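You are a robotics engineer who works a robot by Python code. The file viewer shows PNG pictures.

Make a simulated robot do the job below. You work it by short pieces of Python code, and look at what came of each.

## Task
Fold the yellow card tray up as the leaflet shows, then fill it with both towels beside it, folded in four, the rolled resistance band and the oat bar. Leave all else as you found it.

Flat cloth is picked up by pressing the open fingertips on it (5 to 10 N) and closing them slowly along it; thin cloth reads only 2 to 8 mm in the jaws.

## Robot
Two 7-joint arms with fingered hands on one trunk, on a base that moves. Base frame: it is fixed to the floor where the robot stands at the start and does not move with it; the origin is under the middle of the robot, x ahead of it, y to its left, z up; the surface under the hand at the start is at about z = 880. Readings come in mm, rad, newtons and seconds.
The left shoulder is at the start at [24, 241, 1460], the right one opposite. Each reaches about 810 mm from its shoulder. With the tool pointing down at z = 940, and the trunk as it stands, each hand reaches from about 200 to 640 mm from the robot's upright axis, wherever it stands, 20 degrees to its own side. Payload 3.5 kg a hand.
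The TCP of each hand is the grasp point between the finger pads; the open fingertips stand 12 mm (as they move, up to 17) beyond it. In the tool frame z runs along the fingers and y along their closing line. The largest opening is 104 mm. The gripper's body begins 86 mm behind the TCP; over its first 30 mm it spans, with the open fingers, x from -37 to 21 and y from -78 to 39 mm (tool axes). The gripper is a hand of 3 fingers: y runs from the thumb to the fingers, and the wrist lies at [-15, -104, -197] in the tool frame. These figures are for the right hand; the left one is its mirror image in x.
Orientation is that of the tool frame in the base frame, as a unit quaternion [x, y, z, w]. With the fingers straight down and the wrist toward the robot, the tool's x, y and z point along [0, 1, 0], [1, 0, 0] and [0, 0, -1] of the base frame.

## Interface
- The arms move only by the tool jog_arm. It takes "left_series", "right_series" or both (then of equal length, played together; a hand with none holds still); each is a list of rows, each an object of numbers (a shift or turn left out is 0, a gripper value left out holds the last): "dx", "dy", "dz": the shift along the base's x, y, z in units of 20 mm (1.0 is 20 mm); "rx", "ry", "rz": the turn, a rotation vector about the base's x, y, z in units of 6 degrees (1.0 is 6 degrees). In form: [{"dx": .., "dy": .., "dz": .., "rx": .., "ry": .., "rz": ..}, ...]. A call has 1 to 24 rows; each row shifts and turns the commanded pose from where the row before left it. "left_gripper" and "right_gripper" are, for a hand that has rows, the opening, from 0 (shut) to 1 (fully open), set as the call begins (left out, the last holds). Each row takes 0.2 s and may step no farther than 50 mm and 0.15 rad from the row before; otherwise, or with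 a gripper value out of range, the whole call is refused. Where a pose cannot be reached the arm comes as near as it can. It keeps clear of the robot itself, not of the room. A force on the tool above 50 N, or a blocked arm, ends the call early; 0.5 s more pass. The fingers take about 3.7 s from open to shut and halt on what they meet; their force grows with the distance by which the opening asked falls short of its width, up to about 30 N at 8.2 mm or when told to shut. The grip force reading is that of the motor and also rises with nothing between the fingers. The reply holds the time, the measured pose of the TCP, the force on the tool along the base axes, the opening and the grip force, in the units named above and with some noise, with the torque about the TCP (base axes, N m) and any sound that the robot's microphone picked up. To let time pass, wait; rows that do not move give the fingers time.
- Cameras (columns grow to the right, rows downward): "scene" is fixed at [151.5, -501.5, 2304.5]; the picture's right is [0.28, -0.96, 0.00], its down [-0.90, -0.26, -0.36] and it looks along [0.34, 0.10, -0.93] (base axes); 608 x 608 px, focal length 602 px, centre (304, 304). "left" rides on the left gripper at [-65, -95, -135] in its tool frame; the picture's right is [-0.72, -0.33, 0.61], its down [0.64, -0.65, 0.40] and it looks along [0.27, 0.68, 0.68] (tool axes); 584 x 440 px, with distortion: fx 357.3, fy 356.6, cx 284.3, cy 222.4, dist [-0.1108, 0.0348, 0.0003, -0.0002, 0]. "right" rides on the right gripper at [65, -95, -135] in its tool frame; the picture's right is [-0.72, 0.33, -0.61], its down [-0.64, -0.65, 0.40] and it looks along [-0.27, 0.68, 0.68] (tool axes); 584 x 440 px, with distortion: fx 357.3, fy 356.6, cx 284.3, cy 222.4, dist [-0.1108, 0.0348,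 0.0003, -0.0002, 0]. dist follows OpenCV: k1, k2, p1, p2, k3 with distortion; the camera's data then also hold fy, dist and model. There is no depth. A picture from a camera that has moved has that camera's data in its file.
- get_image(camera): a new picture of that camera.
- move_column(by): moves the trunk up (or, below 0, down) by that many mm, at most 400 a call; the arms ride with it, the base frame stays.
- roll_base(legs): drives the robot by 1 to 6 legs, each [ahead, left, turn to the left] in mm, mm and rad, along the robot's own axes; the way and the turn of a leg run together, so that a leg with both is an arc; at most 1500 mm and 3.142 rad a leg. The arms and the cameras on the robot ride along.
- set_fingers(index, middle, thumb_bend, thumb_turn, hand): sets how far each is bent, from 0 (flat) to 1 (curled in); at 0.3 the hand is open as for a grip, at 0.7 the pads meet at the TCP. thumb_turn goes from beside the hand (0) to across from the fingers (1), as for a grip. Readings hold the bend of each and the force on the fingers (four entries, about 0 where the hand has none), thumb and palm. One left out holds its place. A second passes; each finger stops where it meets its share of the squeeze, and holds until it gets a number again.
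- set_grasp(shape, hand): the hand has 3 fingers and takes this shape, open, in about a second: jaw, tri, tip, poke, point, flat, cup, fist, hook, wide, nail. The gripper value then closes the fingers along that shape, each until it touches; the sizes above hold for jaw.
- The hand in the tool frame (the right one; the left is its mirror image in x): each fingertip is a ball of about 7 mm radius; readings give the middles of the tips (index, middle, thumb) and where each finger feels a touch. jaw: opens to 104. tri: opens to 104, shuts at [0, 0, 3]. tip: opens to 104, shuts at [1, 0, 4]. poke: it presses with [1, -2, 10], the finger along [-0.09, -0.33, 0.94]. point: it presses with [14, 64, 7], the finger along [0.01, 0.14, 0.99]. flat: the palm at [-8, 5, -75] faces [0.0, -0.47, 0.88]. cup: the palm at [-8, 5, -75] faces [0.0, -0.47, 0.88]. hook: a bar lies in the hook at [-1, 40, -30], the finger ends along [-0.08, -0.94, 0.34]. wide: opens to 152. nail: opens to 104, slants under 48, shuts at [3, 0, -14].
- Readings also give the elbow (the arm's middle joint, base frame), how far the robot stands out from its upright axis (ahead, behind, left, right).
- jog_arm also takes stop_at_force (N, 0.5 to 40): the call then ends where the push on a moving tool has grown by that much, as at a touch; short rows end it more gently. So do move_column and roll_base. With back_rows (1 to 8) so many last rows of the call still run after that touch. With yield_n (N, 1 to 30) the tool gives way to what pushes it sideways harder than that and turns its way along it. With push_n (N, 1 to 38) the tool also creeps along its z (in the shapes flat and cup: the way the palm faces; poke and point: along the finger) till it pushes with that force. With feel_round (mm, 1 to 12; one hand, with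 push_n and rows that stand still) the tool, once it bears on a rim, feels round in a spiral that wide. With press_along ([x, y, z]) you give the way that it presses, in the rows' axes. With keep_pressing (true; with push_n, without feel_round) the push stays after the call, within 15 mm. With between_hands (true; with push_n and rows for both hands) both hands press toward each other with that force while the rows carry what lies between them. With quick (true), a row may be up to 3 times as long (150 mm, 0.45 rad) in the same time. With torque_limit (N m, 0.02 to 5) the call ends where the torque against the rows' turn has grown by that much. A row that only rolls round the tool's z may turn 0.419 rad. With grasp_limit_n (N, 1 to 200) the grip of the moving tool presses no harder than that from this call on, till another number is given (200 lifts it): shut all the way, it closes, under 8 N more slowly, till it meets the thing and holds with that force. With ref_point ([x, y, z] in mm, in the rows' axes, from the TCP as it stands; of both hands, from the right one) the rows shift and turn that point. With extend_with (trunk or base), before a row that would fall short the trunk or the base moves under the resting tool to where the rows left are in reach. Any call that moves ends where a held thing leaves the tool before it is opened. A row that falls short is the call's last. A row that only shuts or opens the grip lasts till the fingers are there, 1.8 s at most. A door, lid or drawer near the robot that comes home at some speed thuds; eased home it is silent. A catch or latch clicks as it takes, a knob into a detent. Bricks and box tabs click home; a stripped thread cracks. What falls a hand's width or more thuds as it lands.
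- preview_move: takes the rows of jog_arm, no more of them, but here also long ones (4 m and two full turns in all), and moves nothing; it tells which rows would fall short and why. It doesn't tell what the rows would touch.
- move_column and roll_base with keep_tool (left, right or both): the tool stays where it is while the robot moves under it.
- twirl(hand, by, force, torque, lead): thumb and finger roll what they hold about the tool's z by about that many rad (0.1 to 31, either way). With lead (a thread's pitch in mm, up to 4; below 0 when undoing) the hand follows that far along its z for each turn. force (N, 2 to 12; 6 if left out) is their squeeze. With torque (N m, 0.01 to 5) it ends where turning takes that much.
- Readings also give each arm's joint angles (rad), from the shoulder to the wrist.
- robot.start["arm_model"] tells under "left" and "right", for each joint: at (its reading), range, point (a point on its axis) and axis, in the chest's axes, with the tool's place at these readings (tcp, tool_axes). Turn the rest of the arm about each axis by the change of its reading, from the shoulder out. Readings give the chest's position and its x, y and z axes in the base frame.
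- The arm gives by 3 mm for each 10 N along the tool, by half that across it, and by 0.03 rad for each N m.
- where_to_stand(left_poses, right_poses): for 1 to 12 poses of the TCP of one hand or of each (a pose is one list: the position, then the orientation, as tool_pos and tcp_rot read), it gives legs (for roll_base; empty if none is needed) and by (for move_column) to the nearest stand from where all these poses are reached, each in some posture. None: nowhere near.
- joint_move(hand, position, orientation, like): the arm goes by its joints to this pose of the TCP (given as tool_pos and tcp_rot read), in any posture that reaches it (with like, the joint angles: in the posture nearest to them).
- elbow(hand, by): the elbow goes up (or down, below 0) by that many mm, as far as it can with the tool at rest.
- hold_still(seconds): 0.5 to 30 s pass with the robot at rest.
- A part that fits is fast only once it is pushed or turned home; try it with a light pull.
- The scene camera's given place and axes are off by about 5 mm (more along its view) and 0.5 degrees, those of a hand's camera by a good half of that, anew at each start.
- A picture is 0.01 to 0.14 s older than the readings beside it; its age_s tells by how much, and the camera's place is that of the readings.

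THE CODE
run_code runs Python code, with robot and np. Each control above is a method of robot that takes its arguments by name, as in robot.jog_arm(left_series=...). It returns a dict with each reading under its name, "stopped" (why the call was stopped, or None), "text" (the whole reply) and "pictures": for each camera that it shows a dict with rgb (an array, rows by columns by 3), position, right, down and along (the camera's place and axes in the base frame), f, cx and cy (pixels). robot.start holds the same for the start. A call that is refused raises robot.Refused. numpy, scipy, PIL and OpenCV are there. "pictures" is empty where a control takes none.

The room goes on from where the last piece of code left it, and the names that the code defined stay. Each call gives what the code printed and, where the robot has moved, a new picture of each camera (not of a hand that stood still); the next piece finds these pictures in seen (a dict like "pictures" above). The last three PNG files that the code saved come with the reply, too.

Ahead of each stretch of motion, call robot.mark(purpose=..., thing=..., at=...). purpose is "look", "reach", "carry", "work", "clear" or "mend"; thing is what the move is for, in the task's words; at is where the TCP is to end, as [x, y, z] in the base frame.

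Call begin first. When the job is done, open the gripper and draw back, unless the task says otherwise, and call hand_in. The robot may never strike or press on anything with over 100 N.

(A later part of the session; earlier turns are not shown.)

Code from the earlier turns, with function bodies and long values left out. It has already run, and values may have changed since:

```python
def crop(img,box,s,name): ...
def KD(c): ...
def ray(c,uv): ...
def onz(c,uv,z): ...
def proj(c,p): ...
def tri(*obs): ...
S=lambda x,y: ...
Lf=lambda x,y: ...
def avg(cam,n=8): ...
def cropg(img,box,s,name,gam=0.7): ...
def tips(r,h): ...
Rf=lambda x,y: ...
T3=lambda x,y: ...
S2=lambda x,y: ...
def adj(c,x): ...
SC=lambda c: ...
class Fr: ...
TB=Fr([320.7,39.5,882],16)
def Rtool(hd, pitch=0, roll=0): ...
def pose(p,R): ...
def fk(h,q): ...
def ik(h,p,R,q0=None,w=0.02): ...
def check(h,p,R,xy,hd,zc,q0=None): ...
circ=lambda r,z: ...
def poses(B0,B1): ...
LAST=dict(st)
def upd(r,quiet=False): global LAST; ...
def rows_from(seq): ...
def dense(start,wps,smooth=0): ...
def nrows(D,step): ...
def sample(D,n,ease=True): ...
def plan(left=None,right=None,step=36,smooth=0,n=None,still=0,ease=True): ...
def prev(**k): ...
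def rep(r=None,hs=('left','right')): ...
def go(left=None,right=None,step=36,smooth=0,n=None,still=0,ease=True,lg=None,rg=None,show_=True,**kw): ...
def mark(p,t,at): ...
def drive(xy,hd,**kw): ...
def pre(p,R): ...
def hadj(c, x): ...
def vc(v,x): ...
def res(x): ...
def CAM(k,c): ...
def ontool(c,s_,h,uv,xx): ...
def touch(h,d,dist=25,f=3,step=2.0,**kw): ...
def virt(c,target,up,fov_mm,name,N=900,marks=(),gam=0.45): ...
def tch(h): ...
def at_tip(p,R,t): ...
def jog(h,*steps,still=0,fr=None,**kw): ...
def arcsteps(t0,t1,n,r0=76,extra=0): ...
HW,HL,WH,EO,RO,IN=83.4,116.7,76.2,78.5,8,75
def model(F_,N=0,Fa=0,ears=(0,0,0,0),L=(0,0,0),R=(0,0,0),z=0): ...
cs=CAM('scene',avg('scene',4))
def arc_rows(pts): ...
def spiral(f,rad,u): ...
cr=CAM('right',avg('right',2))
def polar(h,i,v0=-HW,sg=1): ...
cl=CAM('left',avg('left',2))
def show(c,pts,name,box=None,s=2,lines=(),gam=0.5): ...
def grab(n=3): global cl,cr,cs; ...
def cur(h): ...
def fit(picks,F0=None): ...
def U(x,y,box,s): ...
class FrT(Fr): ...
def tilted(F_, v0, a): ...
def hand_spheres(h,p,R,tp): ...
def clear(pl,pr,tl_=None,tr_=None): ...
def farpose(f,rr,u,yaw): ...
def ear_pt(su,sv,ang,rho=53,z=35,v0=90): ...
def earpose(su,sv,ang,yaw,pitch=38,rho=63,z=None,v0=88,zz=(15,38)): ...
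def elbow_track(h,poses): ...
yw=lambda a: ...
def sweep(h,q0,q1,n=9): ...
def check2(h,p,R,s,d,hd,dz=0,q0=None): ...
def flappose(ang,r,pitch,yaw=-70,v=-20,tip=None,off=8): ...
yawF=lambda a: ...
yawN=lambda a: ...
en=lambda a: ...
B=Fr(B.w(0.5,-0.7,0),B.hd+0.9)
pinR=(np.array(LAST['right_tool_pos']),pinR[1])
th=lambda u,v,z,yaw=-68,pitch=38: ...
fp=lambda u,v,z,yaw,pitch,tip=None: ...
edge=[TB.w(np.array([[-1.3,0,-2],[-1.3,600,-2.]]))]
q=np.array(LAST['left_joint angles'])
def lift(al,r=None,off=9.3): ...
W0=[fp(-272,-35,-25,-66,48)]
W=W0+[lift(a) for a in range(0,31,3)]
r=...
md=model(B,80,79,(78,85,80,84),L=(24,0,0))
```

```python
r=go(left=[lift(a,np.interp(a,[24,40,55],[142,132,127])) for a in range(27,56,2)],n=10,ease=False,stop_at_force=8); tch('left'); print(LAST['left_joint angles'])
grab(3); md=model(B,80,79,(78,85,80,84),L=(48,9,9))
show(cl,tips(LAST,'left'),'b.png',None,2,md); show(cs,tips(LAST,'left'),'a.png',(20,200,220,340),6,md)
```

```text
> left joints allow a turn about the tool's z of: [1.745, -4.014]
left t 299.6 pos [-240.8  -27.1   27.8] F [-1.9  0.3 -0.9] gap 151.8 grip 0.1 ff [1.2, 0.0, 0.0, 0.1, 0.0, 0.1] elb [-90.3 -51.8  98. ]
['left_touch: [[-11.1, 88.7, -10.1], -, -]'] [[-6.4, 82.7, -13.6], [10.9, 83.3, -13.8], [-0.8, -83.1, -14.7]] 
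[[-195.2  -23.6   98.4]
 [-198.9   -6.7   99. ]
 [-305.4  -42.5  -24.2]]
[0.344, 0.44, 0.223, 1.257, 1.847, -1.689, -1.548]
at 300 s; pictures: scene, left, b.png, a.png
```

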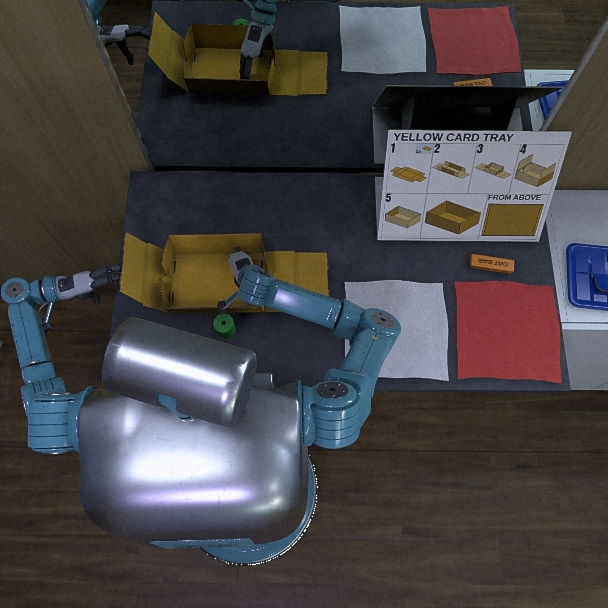

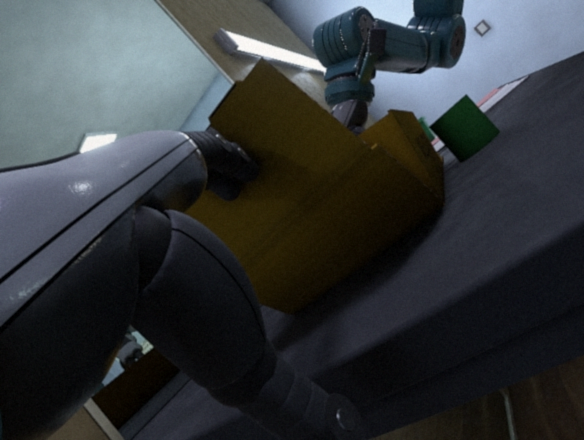

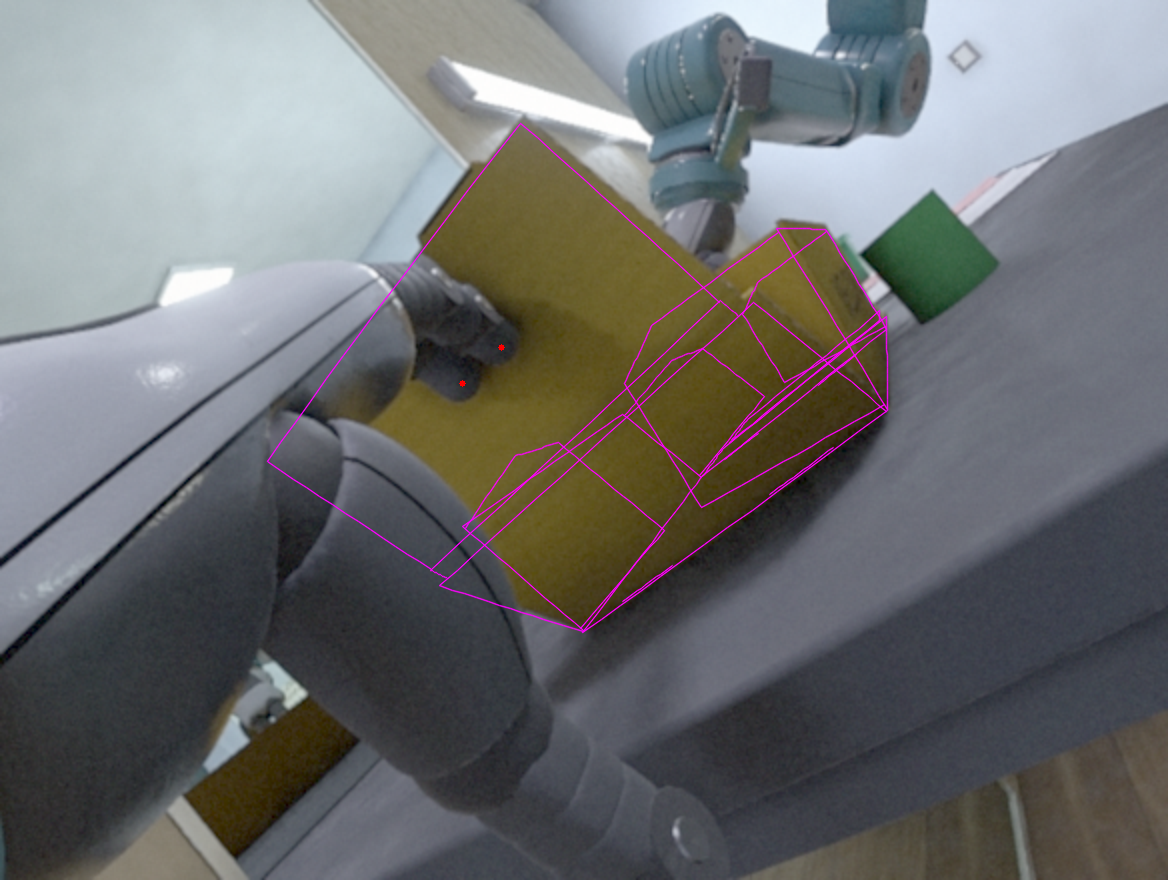

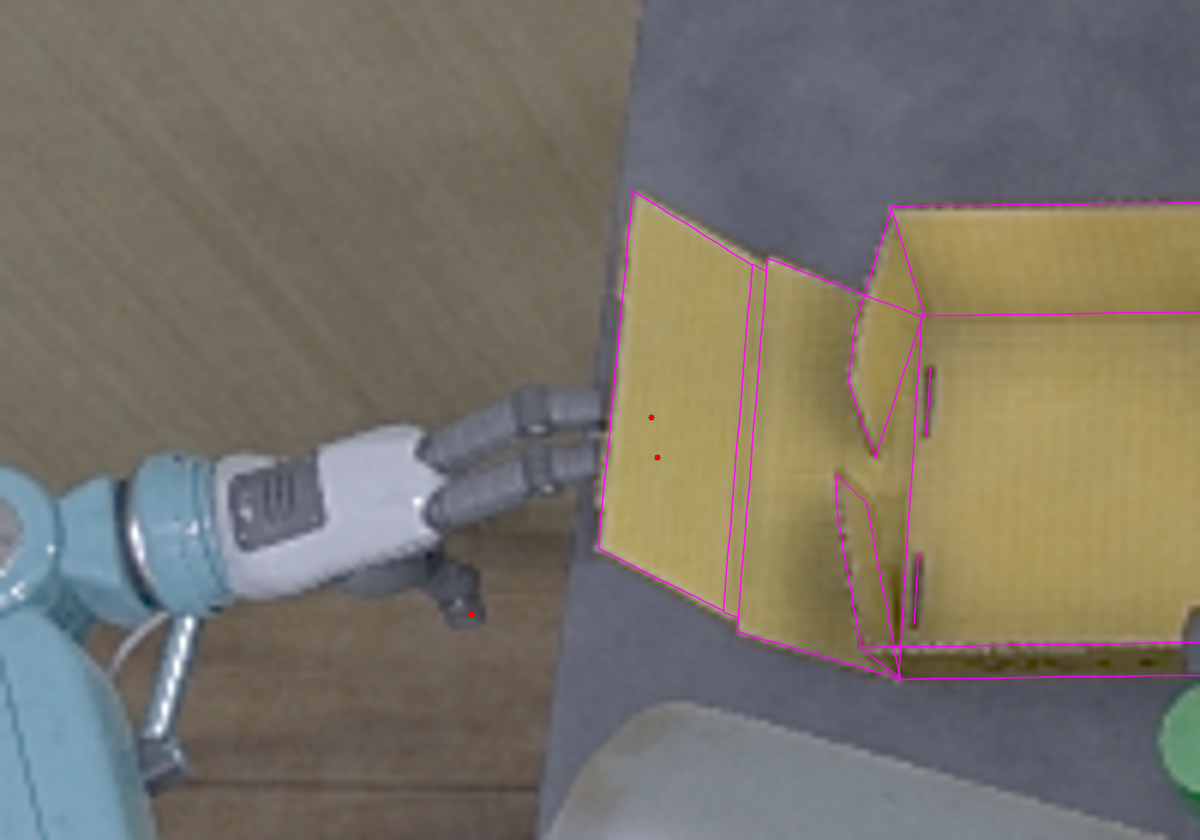

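```python
def ftip(D,h='left'): 
    y=D/2; return np.array([2.9 if h=='left' else -2.9,y,np.interp(y,[7,38,59,70,83],[4,4,3,-3,-13.5])])
def Fpt(t1,be,r,off=9.3,su=-1):
    e=lambda t:np.array([-np.cos(np.radians(t)),np.sin(np.radians(t))]); n=lambda t:np.array([-np.sin(np.radians(t)),-np.cos(np.radians(t))])
    p=np.array([-HL,0])+EO*e(t1)+RO*e(t1+be/2)+r*e(t1+be)+off*n(t1+be); return p*[-su,1]
def gopath(h,poses,still=0,**kw):
    rows=rows_from([cur(h)]+poses)+[{'dx':0.}]*still
    r=upd(robot.jog_arm(**{h+'_series':rows},**kw)); rep(r,[h]); tch(h); return r
def prevpath(h,poses): print(robot.preview_move(**{h+'_series':rows_from([cur(h)]+poses)})['text'][:400])
print(Fpt(48,18,41))
N=12; P=[]
for i in range(1,N+1):
    t=i/N; D=165.5+(102-165.5)*min(1,i/10); t1=48+(90-48)*np.interp(t,[0,.25,1],[0,.1,1]); F_=Fpt(t1,18+5*t,np.interp(t,[0,.3,1],[41,46,46]))
    w=fp(F_[0],np.interp(t,[0,1],[-14,-4]),F_[1],np.interp(t,[0,1],[-77,-85]),48+3*t,ftip(D)); P.append(w)
    print(i,F_.round(),B.l(w[0]+w[1]@(ftip(D)*[0,-1,1])).round(),end=' | ')
prevpath('left',P)
```

```text
[-198.8   98.7]
1 [-197.  102.] [-299.  -39.  -17.] | 2 [-194.  106.] [-293.  -36.   -9.] | 3 [-192.  109.] [-286.  -33.   -1.] | 4 [-183.  115.] [-273.  -30.    9.] | 5 [-175.  120.] [-260.  -27.   19.] | 6 [-165.  124.] [-246.  -25.   27.] | 7 [-156.  127.] [-233.  -22.   35.] | 8 [-146.  130.] [-219.  -20.   42.] | 9 [-136.  131.] [-204.  -18.   48.] | 10 [-126.  133.] [-190.  -16.   54.] | 11 [-116.  133.] [-180.  -14.   54.] | 12 [-106.  132.] [-169.  -12.   53.] | every row is in reach
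left fingertips at the last pose, as now bent (base frame): [[613.0, -40.0, 1051.0], [630.0, -35.0, 1051.0], [580.0, 58.0, 923.0]]
at 302 s; pictures: scene
```

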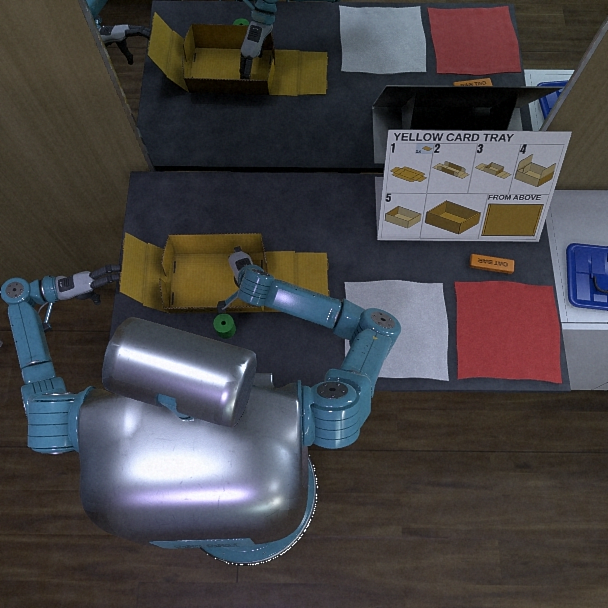

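```python
r=gopath('left',P,left_gripper=88/152); print(LAST['left_joint angles'])
grab(3); md=model(B,80,79,(88,85,88,84),L=(88,13,13))
show(cl,tips(LAST,'left'),'b.png',None,2,md); show(cs,tips(LAST,'left'),'a.png',(80,200,300,340),6,md); show(cr,[],'c.png',None,2,md)
```

```text
> left joints allow a turn about the tool's z of: [1.92, -3.84]
left t 306.6 pos [-139.9  -10.    95.6] F [-2.8 -0.1 -0.3] gap 87.1 grip 0.1 ff [1.8, 0.1, 0.0, 0.0, 0.1, 0.0] elb [-53.4 -17.7  95. ]
['left_touch: [[-10.4, 56.9, 9.7], -, -]'] [[-6.0, 52.0, 3.3], [10.6, 51.0, 4.4], [0.1, -52.4, 2.4]] 
[[-104.3  -12.8  134. ]
 [-105.5    3.7  132.5]
 [-170.9  -12.8   53.4]]
[0.454, 0.314, 0.084, 1.447, 1.822, -1.625, -1.316]
at 307 s; pictures: scene, left, b.png, a.png, c.png
```

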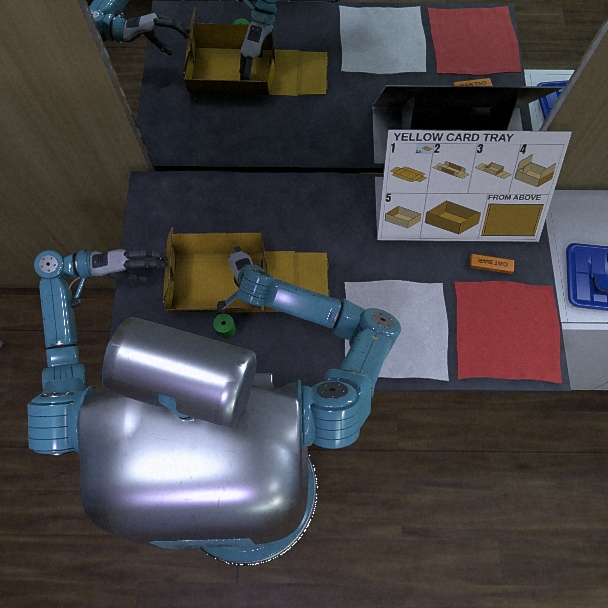

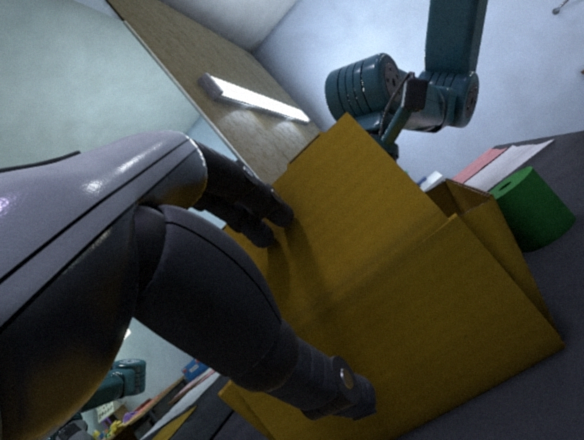

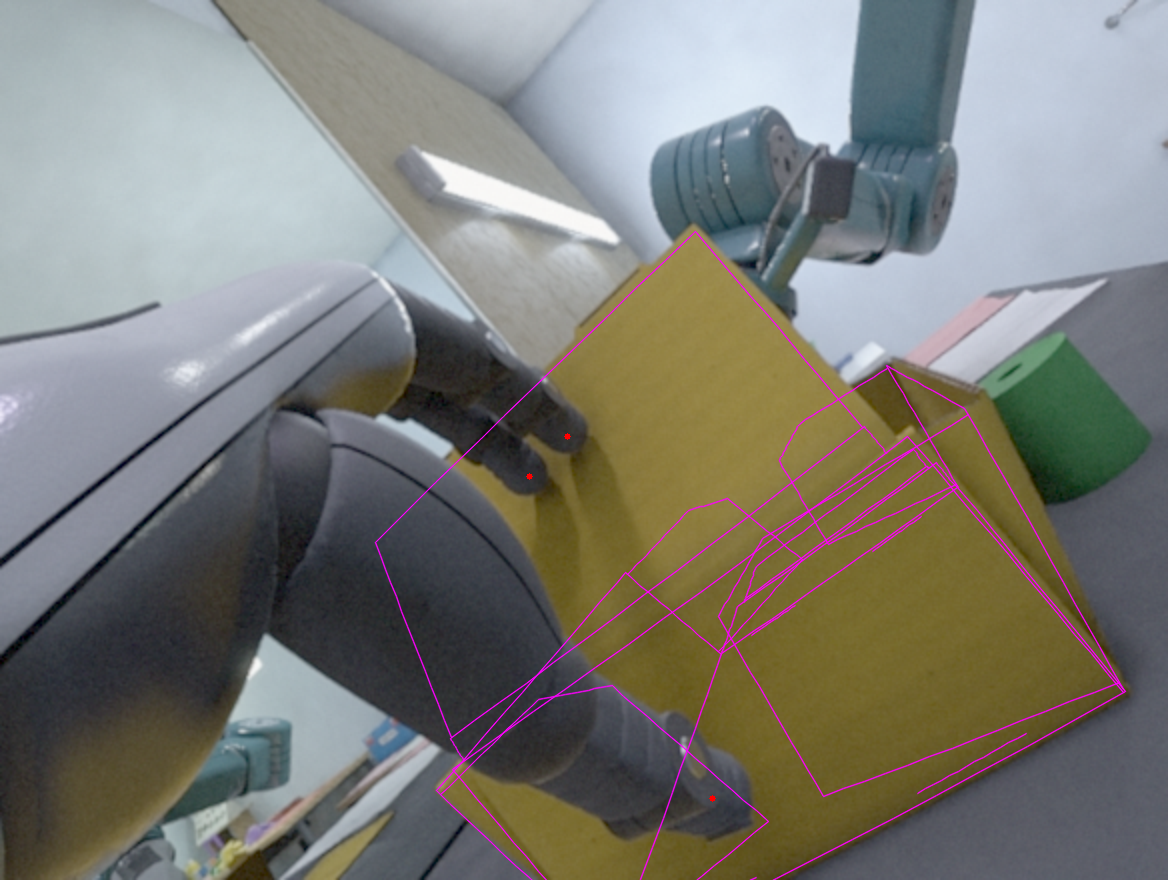

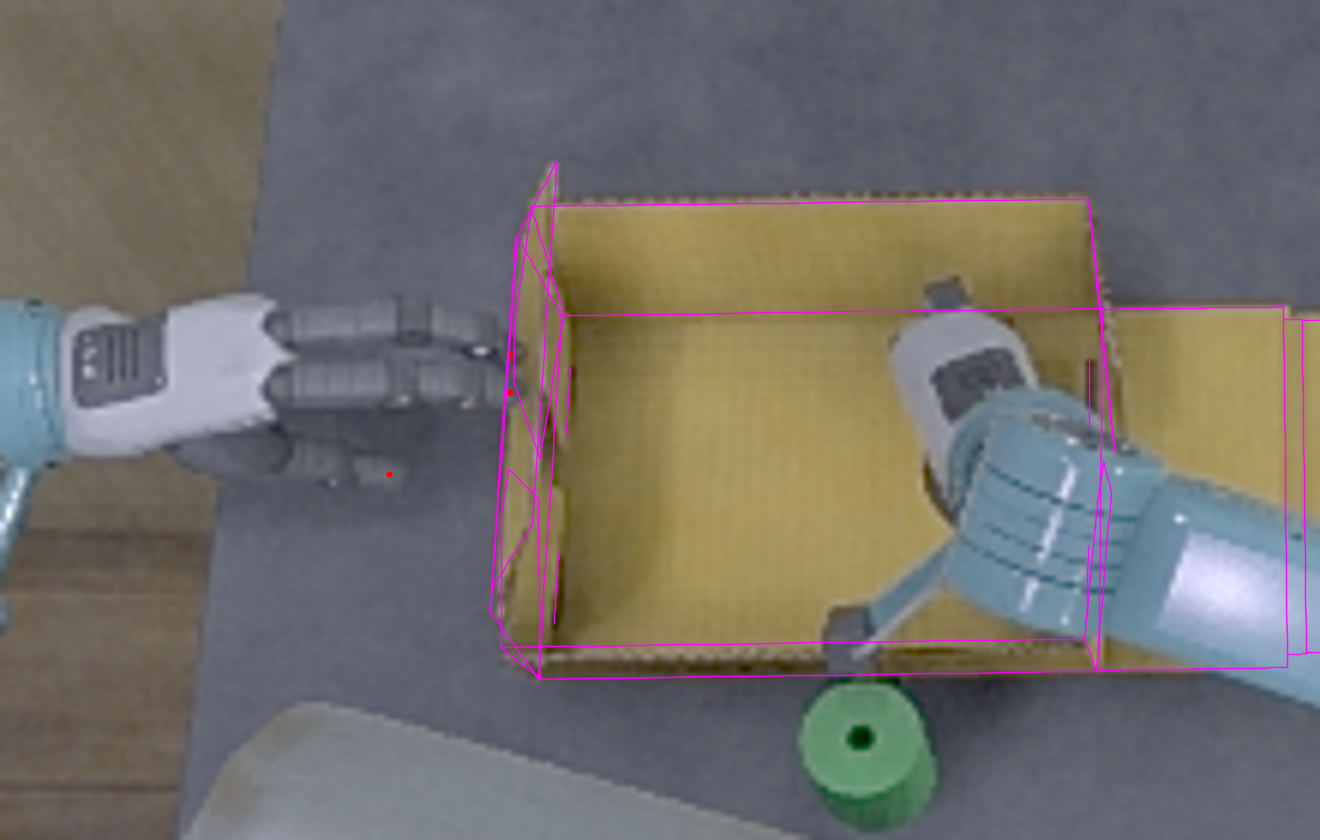

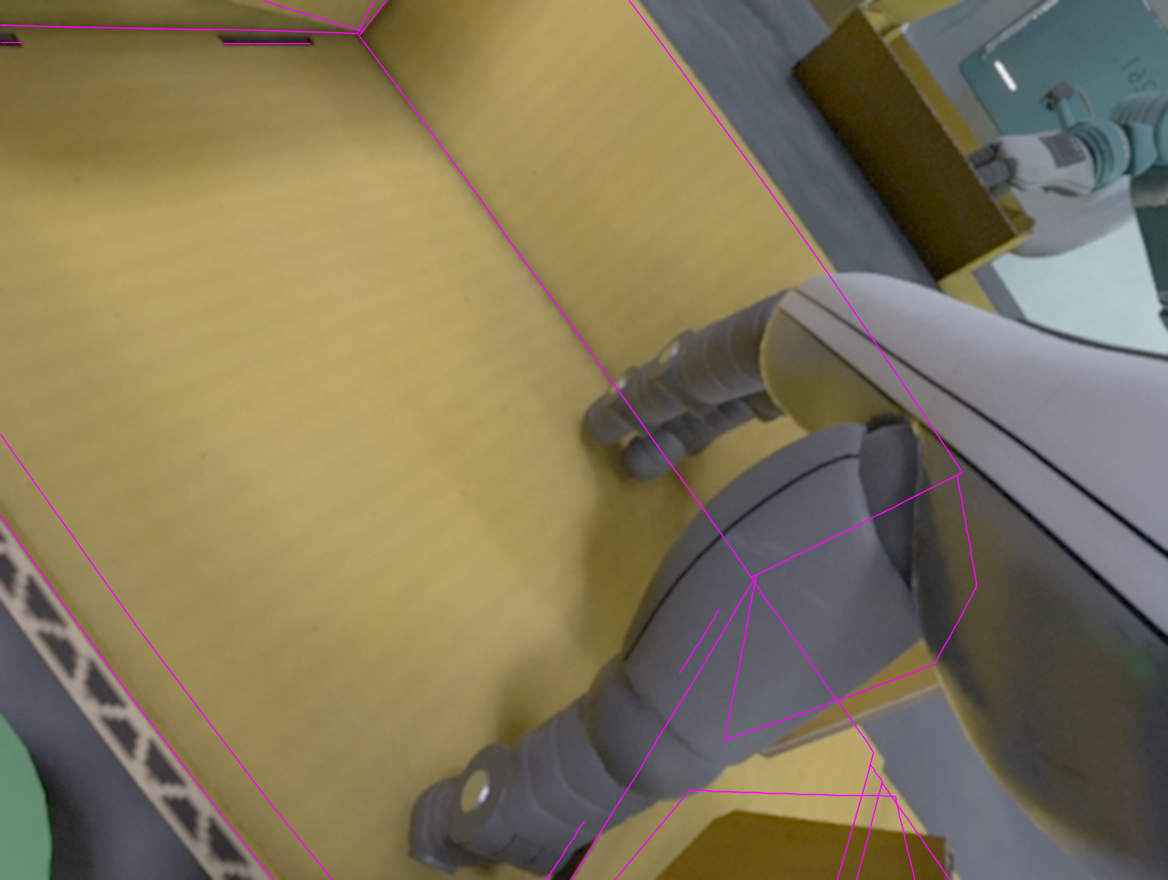

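```python
def rollpose(be,D,r=47,uT=-126.3,pmax=52,v=-2,yaw=-87,su=-1):
    F_=Fpt(90,be,r); pit=min(pmax,np.degrees(np.arccos(min(1,(F_[0]-uT)/D))))
    return fp(F_[0],v,F_[1],yaw,pit,ftip(D)),pit
P=[]
for i,be in enumerate(np.linspace(30,90,11)):
    D=max(85,104-10*(i+1)); w,pit=rollpose(be,D); P.append(w); print(round(be),round(pit),B.l(w[0]+w[1]@(ftip(D)*[0,-1,1])).round(),end=' | ')
prevpath('left',P); print(clear(P[-1],pinR))
r=gopath('left',P,left_gripper=70/152,stop_at_force=12)
grab(3); md=model(B,77,77,(92,85,92,84),L=(90,45,45))
show(cl,tips(LAST,'left'),'b.png',None,2,md); show(cs,tips(LAST,'left'),'a.png',(80,200,300,340),6,md); show(cr,[],'c.png',None,1,md)
```

```text
30 52 [-157.   -8.   58.] | 36 52 [-146.   -8.   63.] | 42 52 [-141.   -8.   60.] | 48 52 [-137.   -8.   57.] | 54 52 [-133.   -8.   54.] | 60 52 [-129.   -8.   50.] | 66 51 [-126.   -8.   46.] | 72 49 [-126.   -8.   45.] | 78 46 [-126.   -8.   42.] | 84 44 [-126.   -8.   39.] | 90 43 [-126.   -8.   36.] | every row is in reach
left fingertips at the last pose, as now bent (base frame): [[627.0, -80.0, 979.0], [643.0, -75.0, 981.0], [607.0, -7.0, 912.0]]
(np.float64(92.4), 10, 0)
  > left joints allow a turn about the tool's z of: [2.094, -2.443]
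left t 311.8 pos [-98.6  -6.6  69.9] F [-4.8  0.2  6.1] gap 72.0 grip 0.2 ff [1.1, 6.0, 0.0, 0.0, 0.0, 0.0] elb [-39.6  -9.2  94. ]
['left_touch: [[-6.0, 39.7, 9.3], [9.0, 44.2, 12.4], -]'] [[-6.0, 43.5, 4.5], [11.4, 44.2, 3.4], [0.1, -42.4, 2.0]] 
[[ -63.6  -10.8   96.4]
 [ -64.8    6.6   97.7]
 [-128.1   -8.1   39.4]]
at 312 s; pictures: scene, left, b.png, a.png, c.png
```

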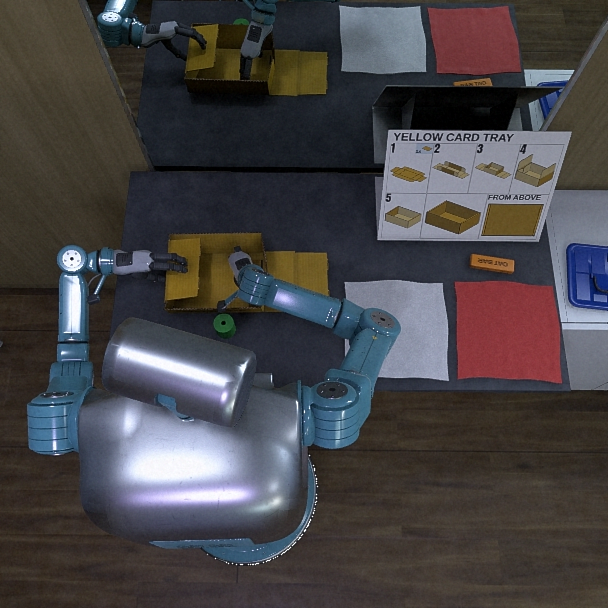

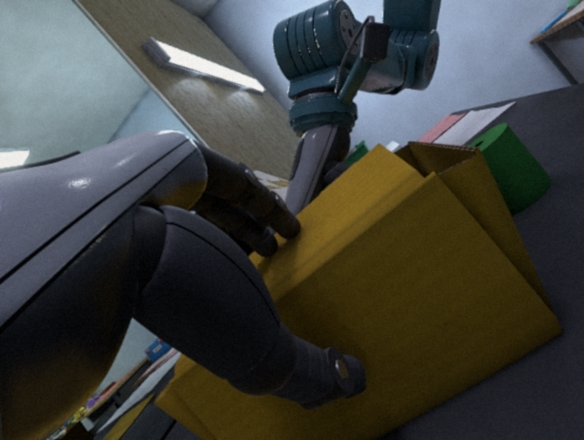

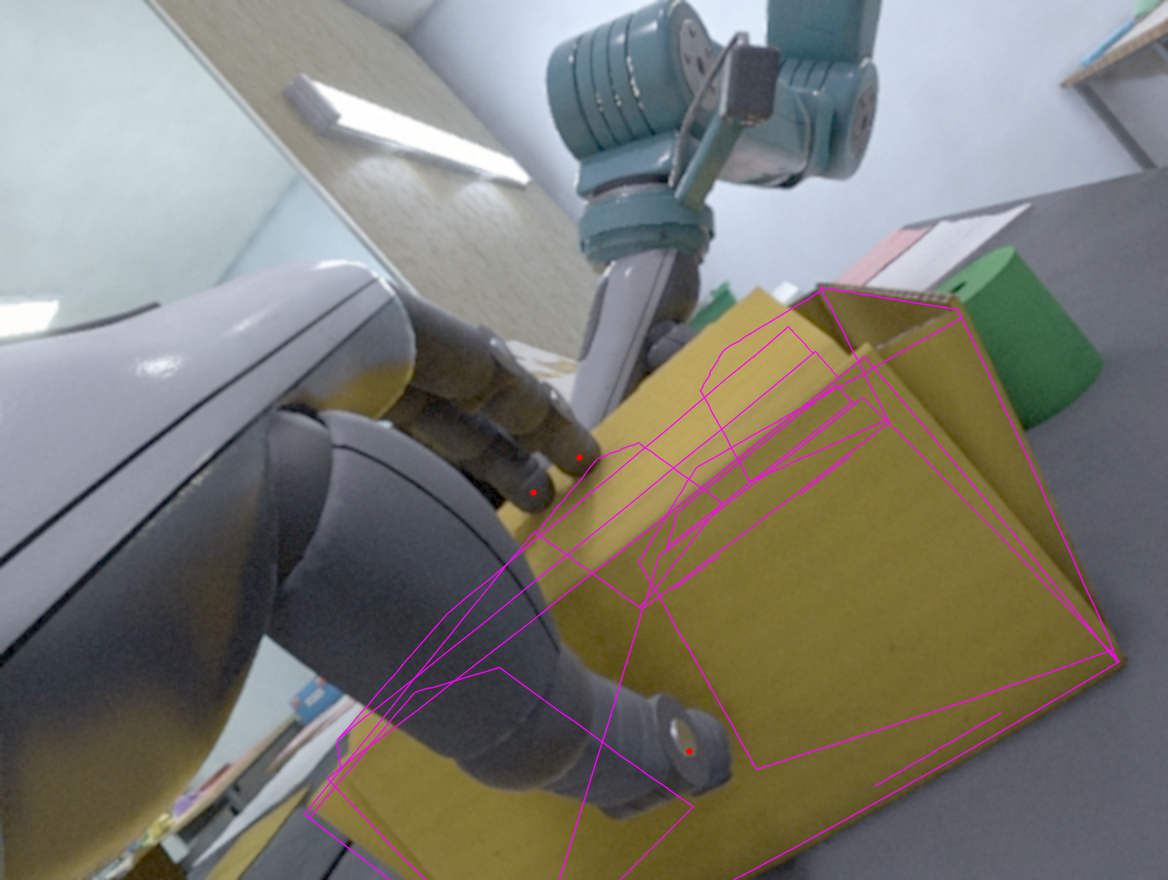

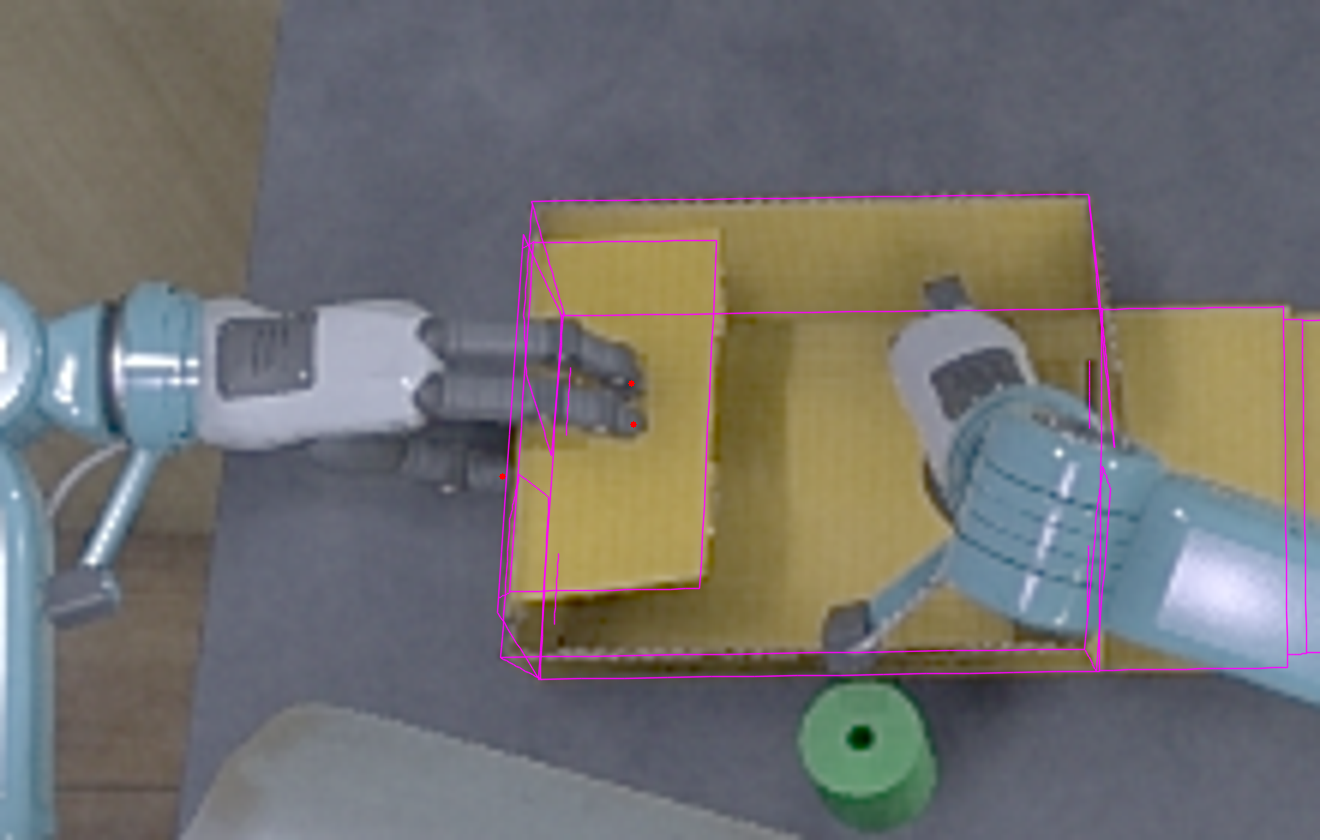

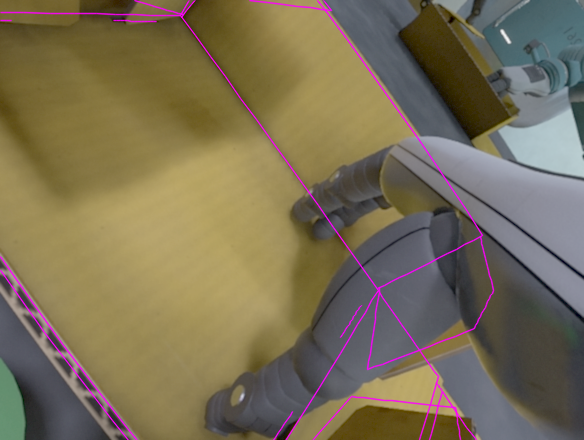

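```python
grab(8); md=model(B,77,78,(100,85,100,84),L=(92,40,40))
show(cs,[],'a.png',(170,10,290,105),10); show(cr,[],'c.png',(0,0,240,100),5,md); show(cl,[],'b.png',(300,100,584,340),4,md); rep(upd(robot.hold_still(seconds=0.5)))
```

```text
left t 315.7 pos [-97.8  -6.6  69.8] F [-2.8  0.7  6. ] gap 71.7 grip 0.0 ff [0.3, 6.3, 0.1, 0.1, 0.0, 0.1] elb [-39.3  -8.2  94. ]
right t 315.7 pos [66.3  1.  10.4] F [ 2.5 -0.7 20.7] gap 91.8 grip 0.1 ff [0.0, 10.7, 0.0, 0.0, 9.8, 0.1] elb [632.6  82.1 159. ]
at 316 s; pictures: scene, a.png, c.png, b.png
```

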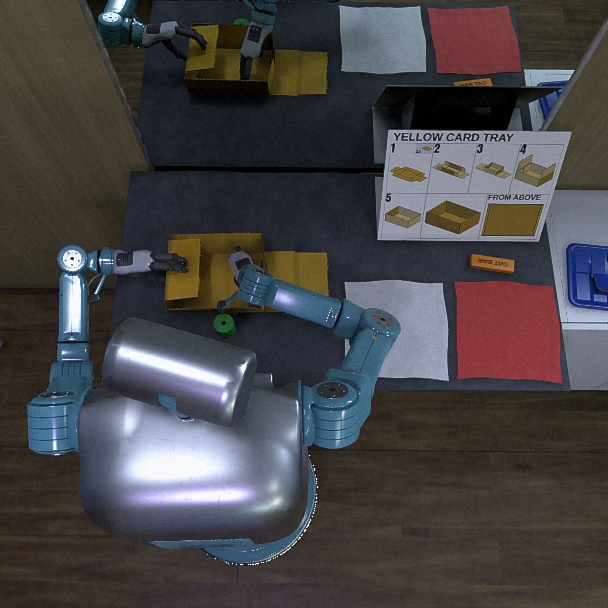

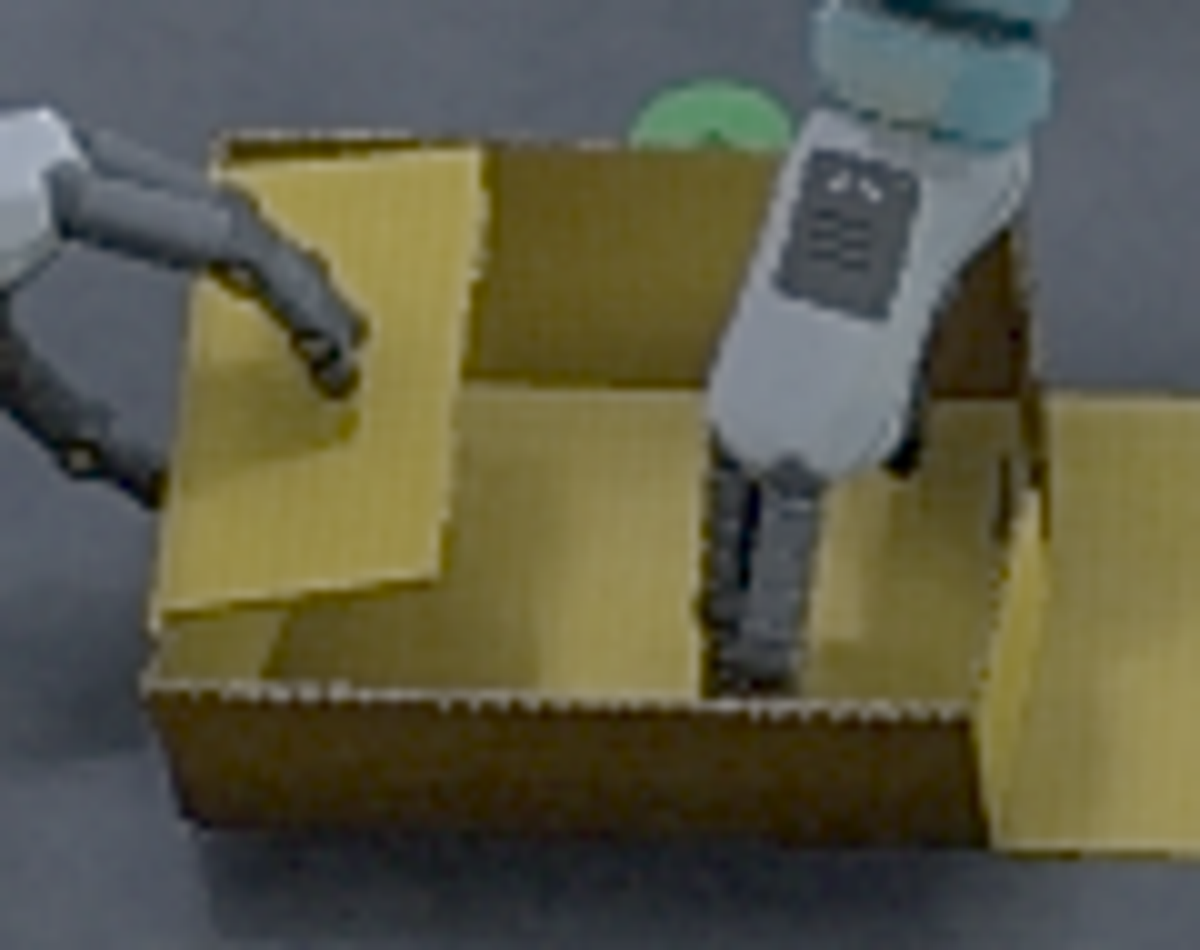

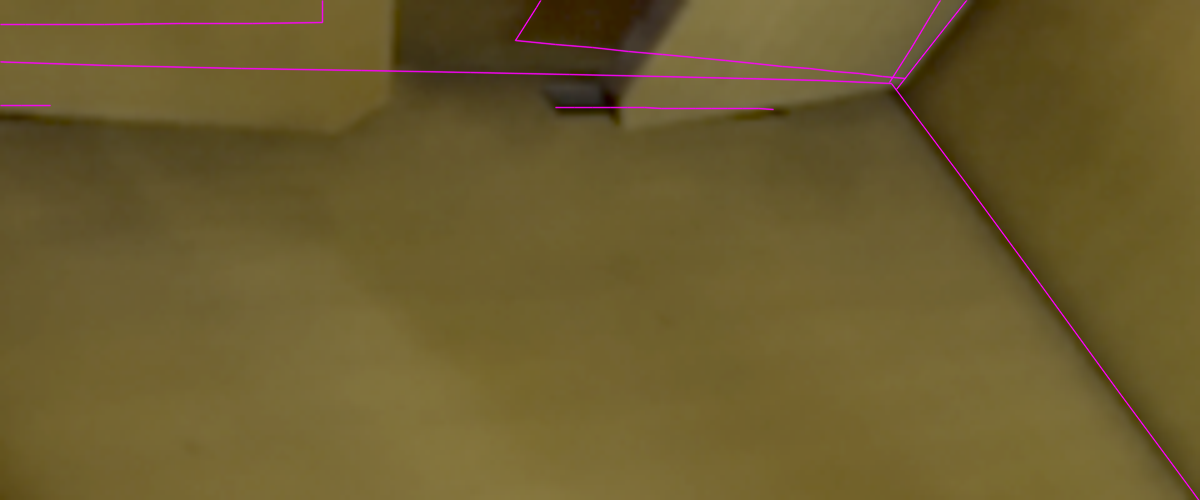

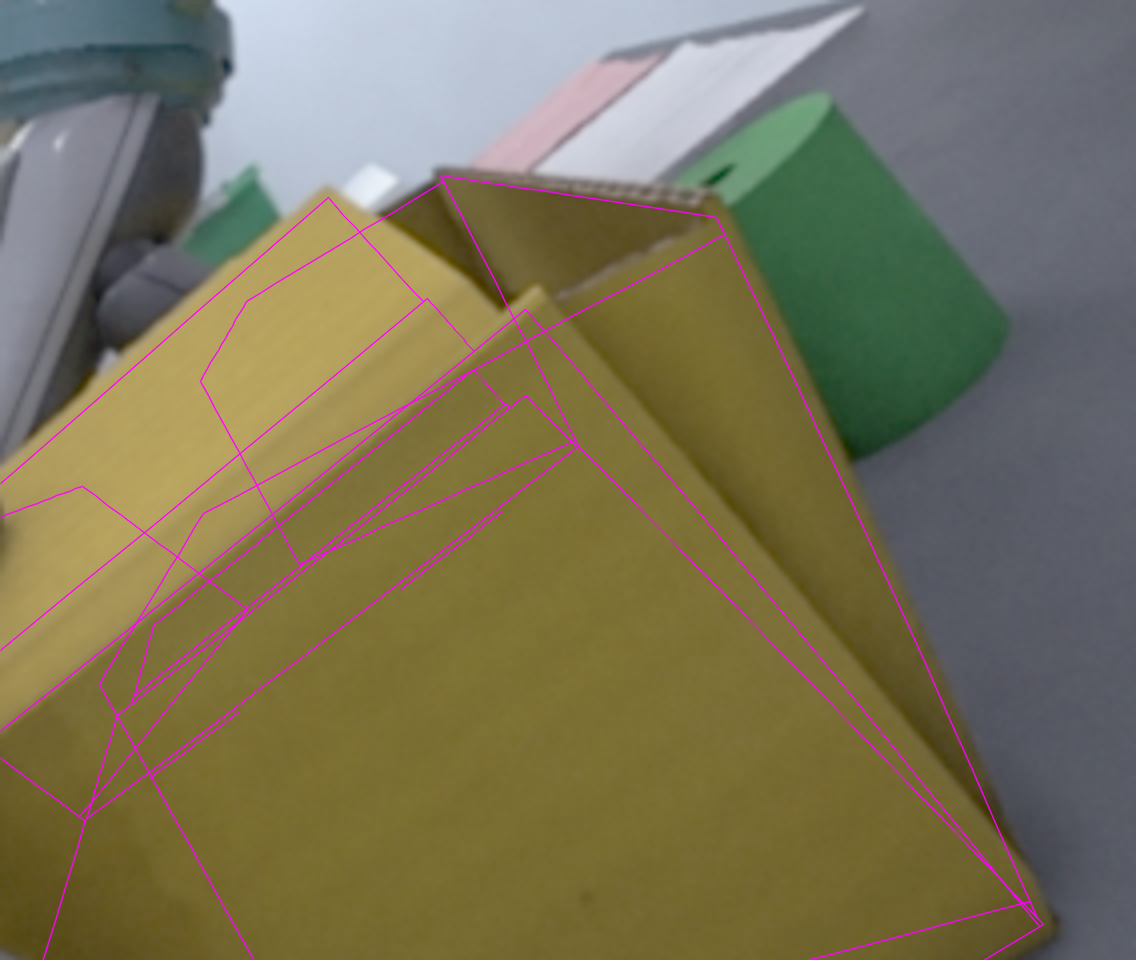

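```python
def rp(be,r=41,T=(-126.6,39),v=-2,yaw=-87):
    F_=Fpt(90,be,r); d=F_-T; D=np.hypot(*d); pit=np.degrees(np.arctan2(d[1],d[0]))
    return fp(F_[0],v,F_[1],yaw,pit,ftip(D)),D,pit
def rstep(b0,b1,n,r0=41,r1=41,**kw):
    P=[rp(b0+(b1-b0)*t,r0+(r1-r0)*t)[0] for t in np.linspace(0,1,n+1)[1:]]; D=rp(b1,r1)[1]
    print('beta',b1,'D',round(D,1)); return gopath('left',P,left_gripper=(D-15)/152,**kw)
r=rstep(90,107,3,46,42)
if max(LAST['left_finger forces'])<11: r=rstep(107,125,3,42,41)
grab(3); md=model(B,80,80,(95,85,95,84),L=(90,62,62))
show(cl,tips(LAST,'left'),'b.png',None,2,md); show(cs,[],'a.png',(170,10,290,105),8); show(cr,[],'c.png',(0,0,240,100),5,md)
```

```text
beta 107 D 72.0
  > left joints allow a turn about the tool's z of: [2.094, -2.443]
left t 318.7 pos [-100.1   -6.2   69.1] F [-3.   0.2 11. ] gap 62.4 grip 5.2 ff [4.6, 6.7, 0.0, 0.0, 0.0, 0.0] elb [-48.1  -2.6 101. ]
['left_touch: [[-6.4, 37.6, 7.6], [9.5, 43.5, 11.5], -]'] [[-5.5, 41.1, 4.2], [10.9, 43.2, 3.0], [-0.2, -34.3, 3.2]] 
[[ -63.9  -10.    89.4]
 [ -63.6    6.4   91.6]
 [-126.2   -7.6   46.7]]
beta 125 D 62.2
  > left joints allow a turn about the tool's z of: [2.269, -2.269]
left t 319.8 pos [-102.7   -6.1   70.6] F [-8.7 -1.7 25.7] gap 61.9 grip 5.4 ff [13.6, 12.2, 0.0, 0.1, 0.1, 0.0] elb [-56.   6. 108.]
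['left_touch: [[-7.5, 41.9, 9.6], [9.8, 42.9, 11.1], -]'] [[-5.5, 41.1, 4.2], [10.9, 43.2, 3.0], [-0.2, -34.3, 3.2]] 
[[ -64.    -9.6   85.8]
 [ -63.6    6.8   87.9]
 [-131.6   -7.8   52. ]]
at 320 s; pictures: scene, left, b.png, a.png, c.png
```

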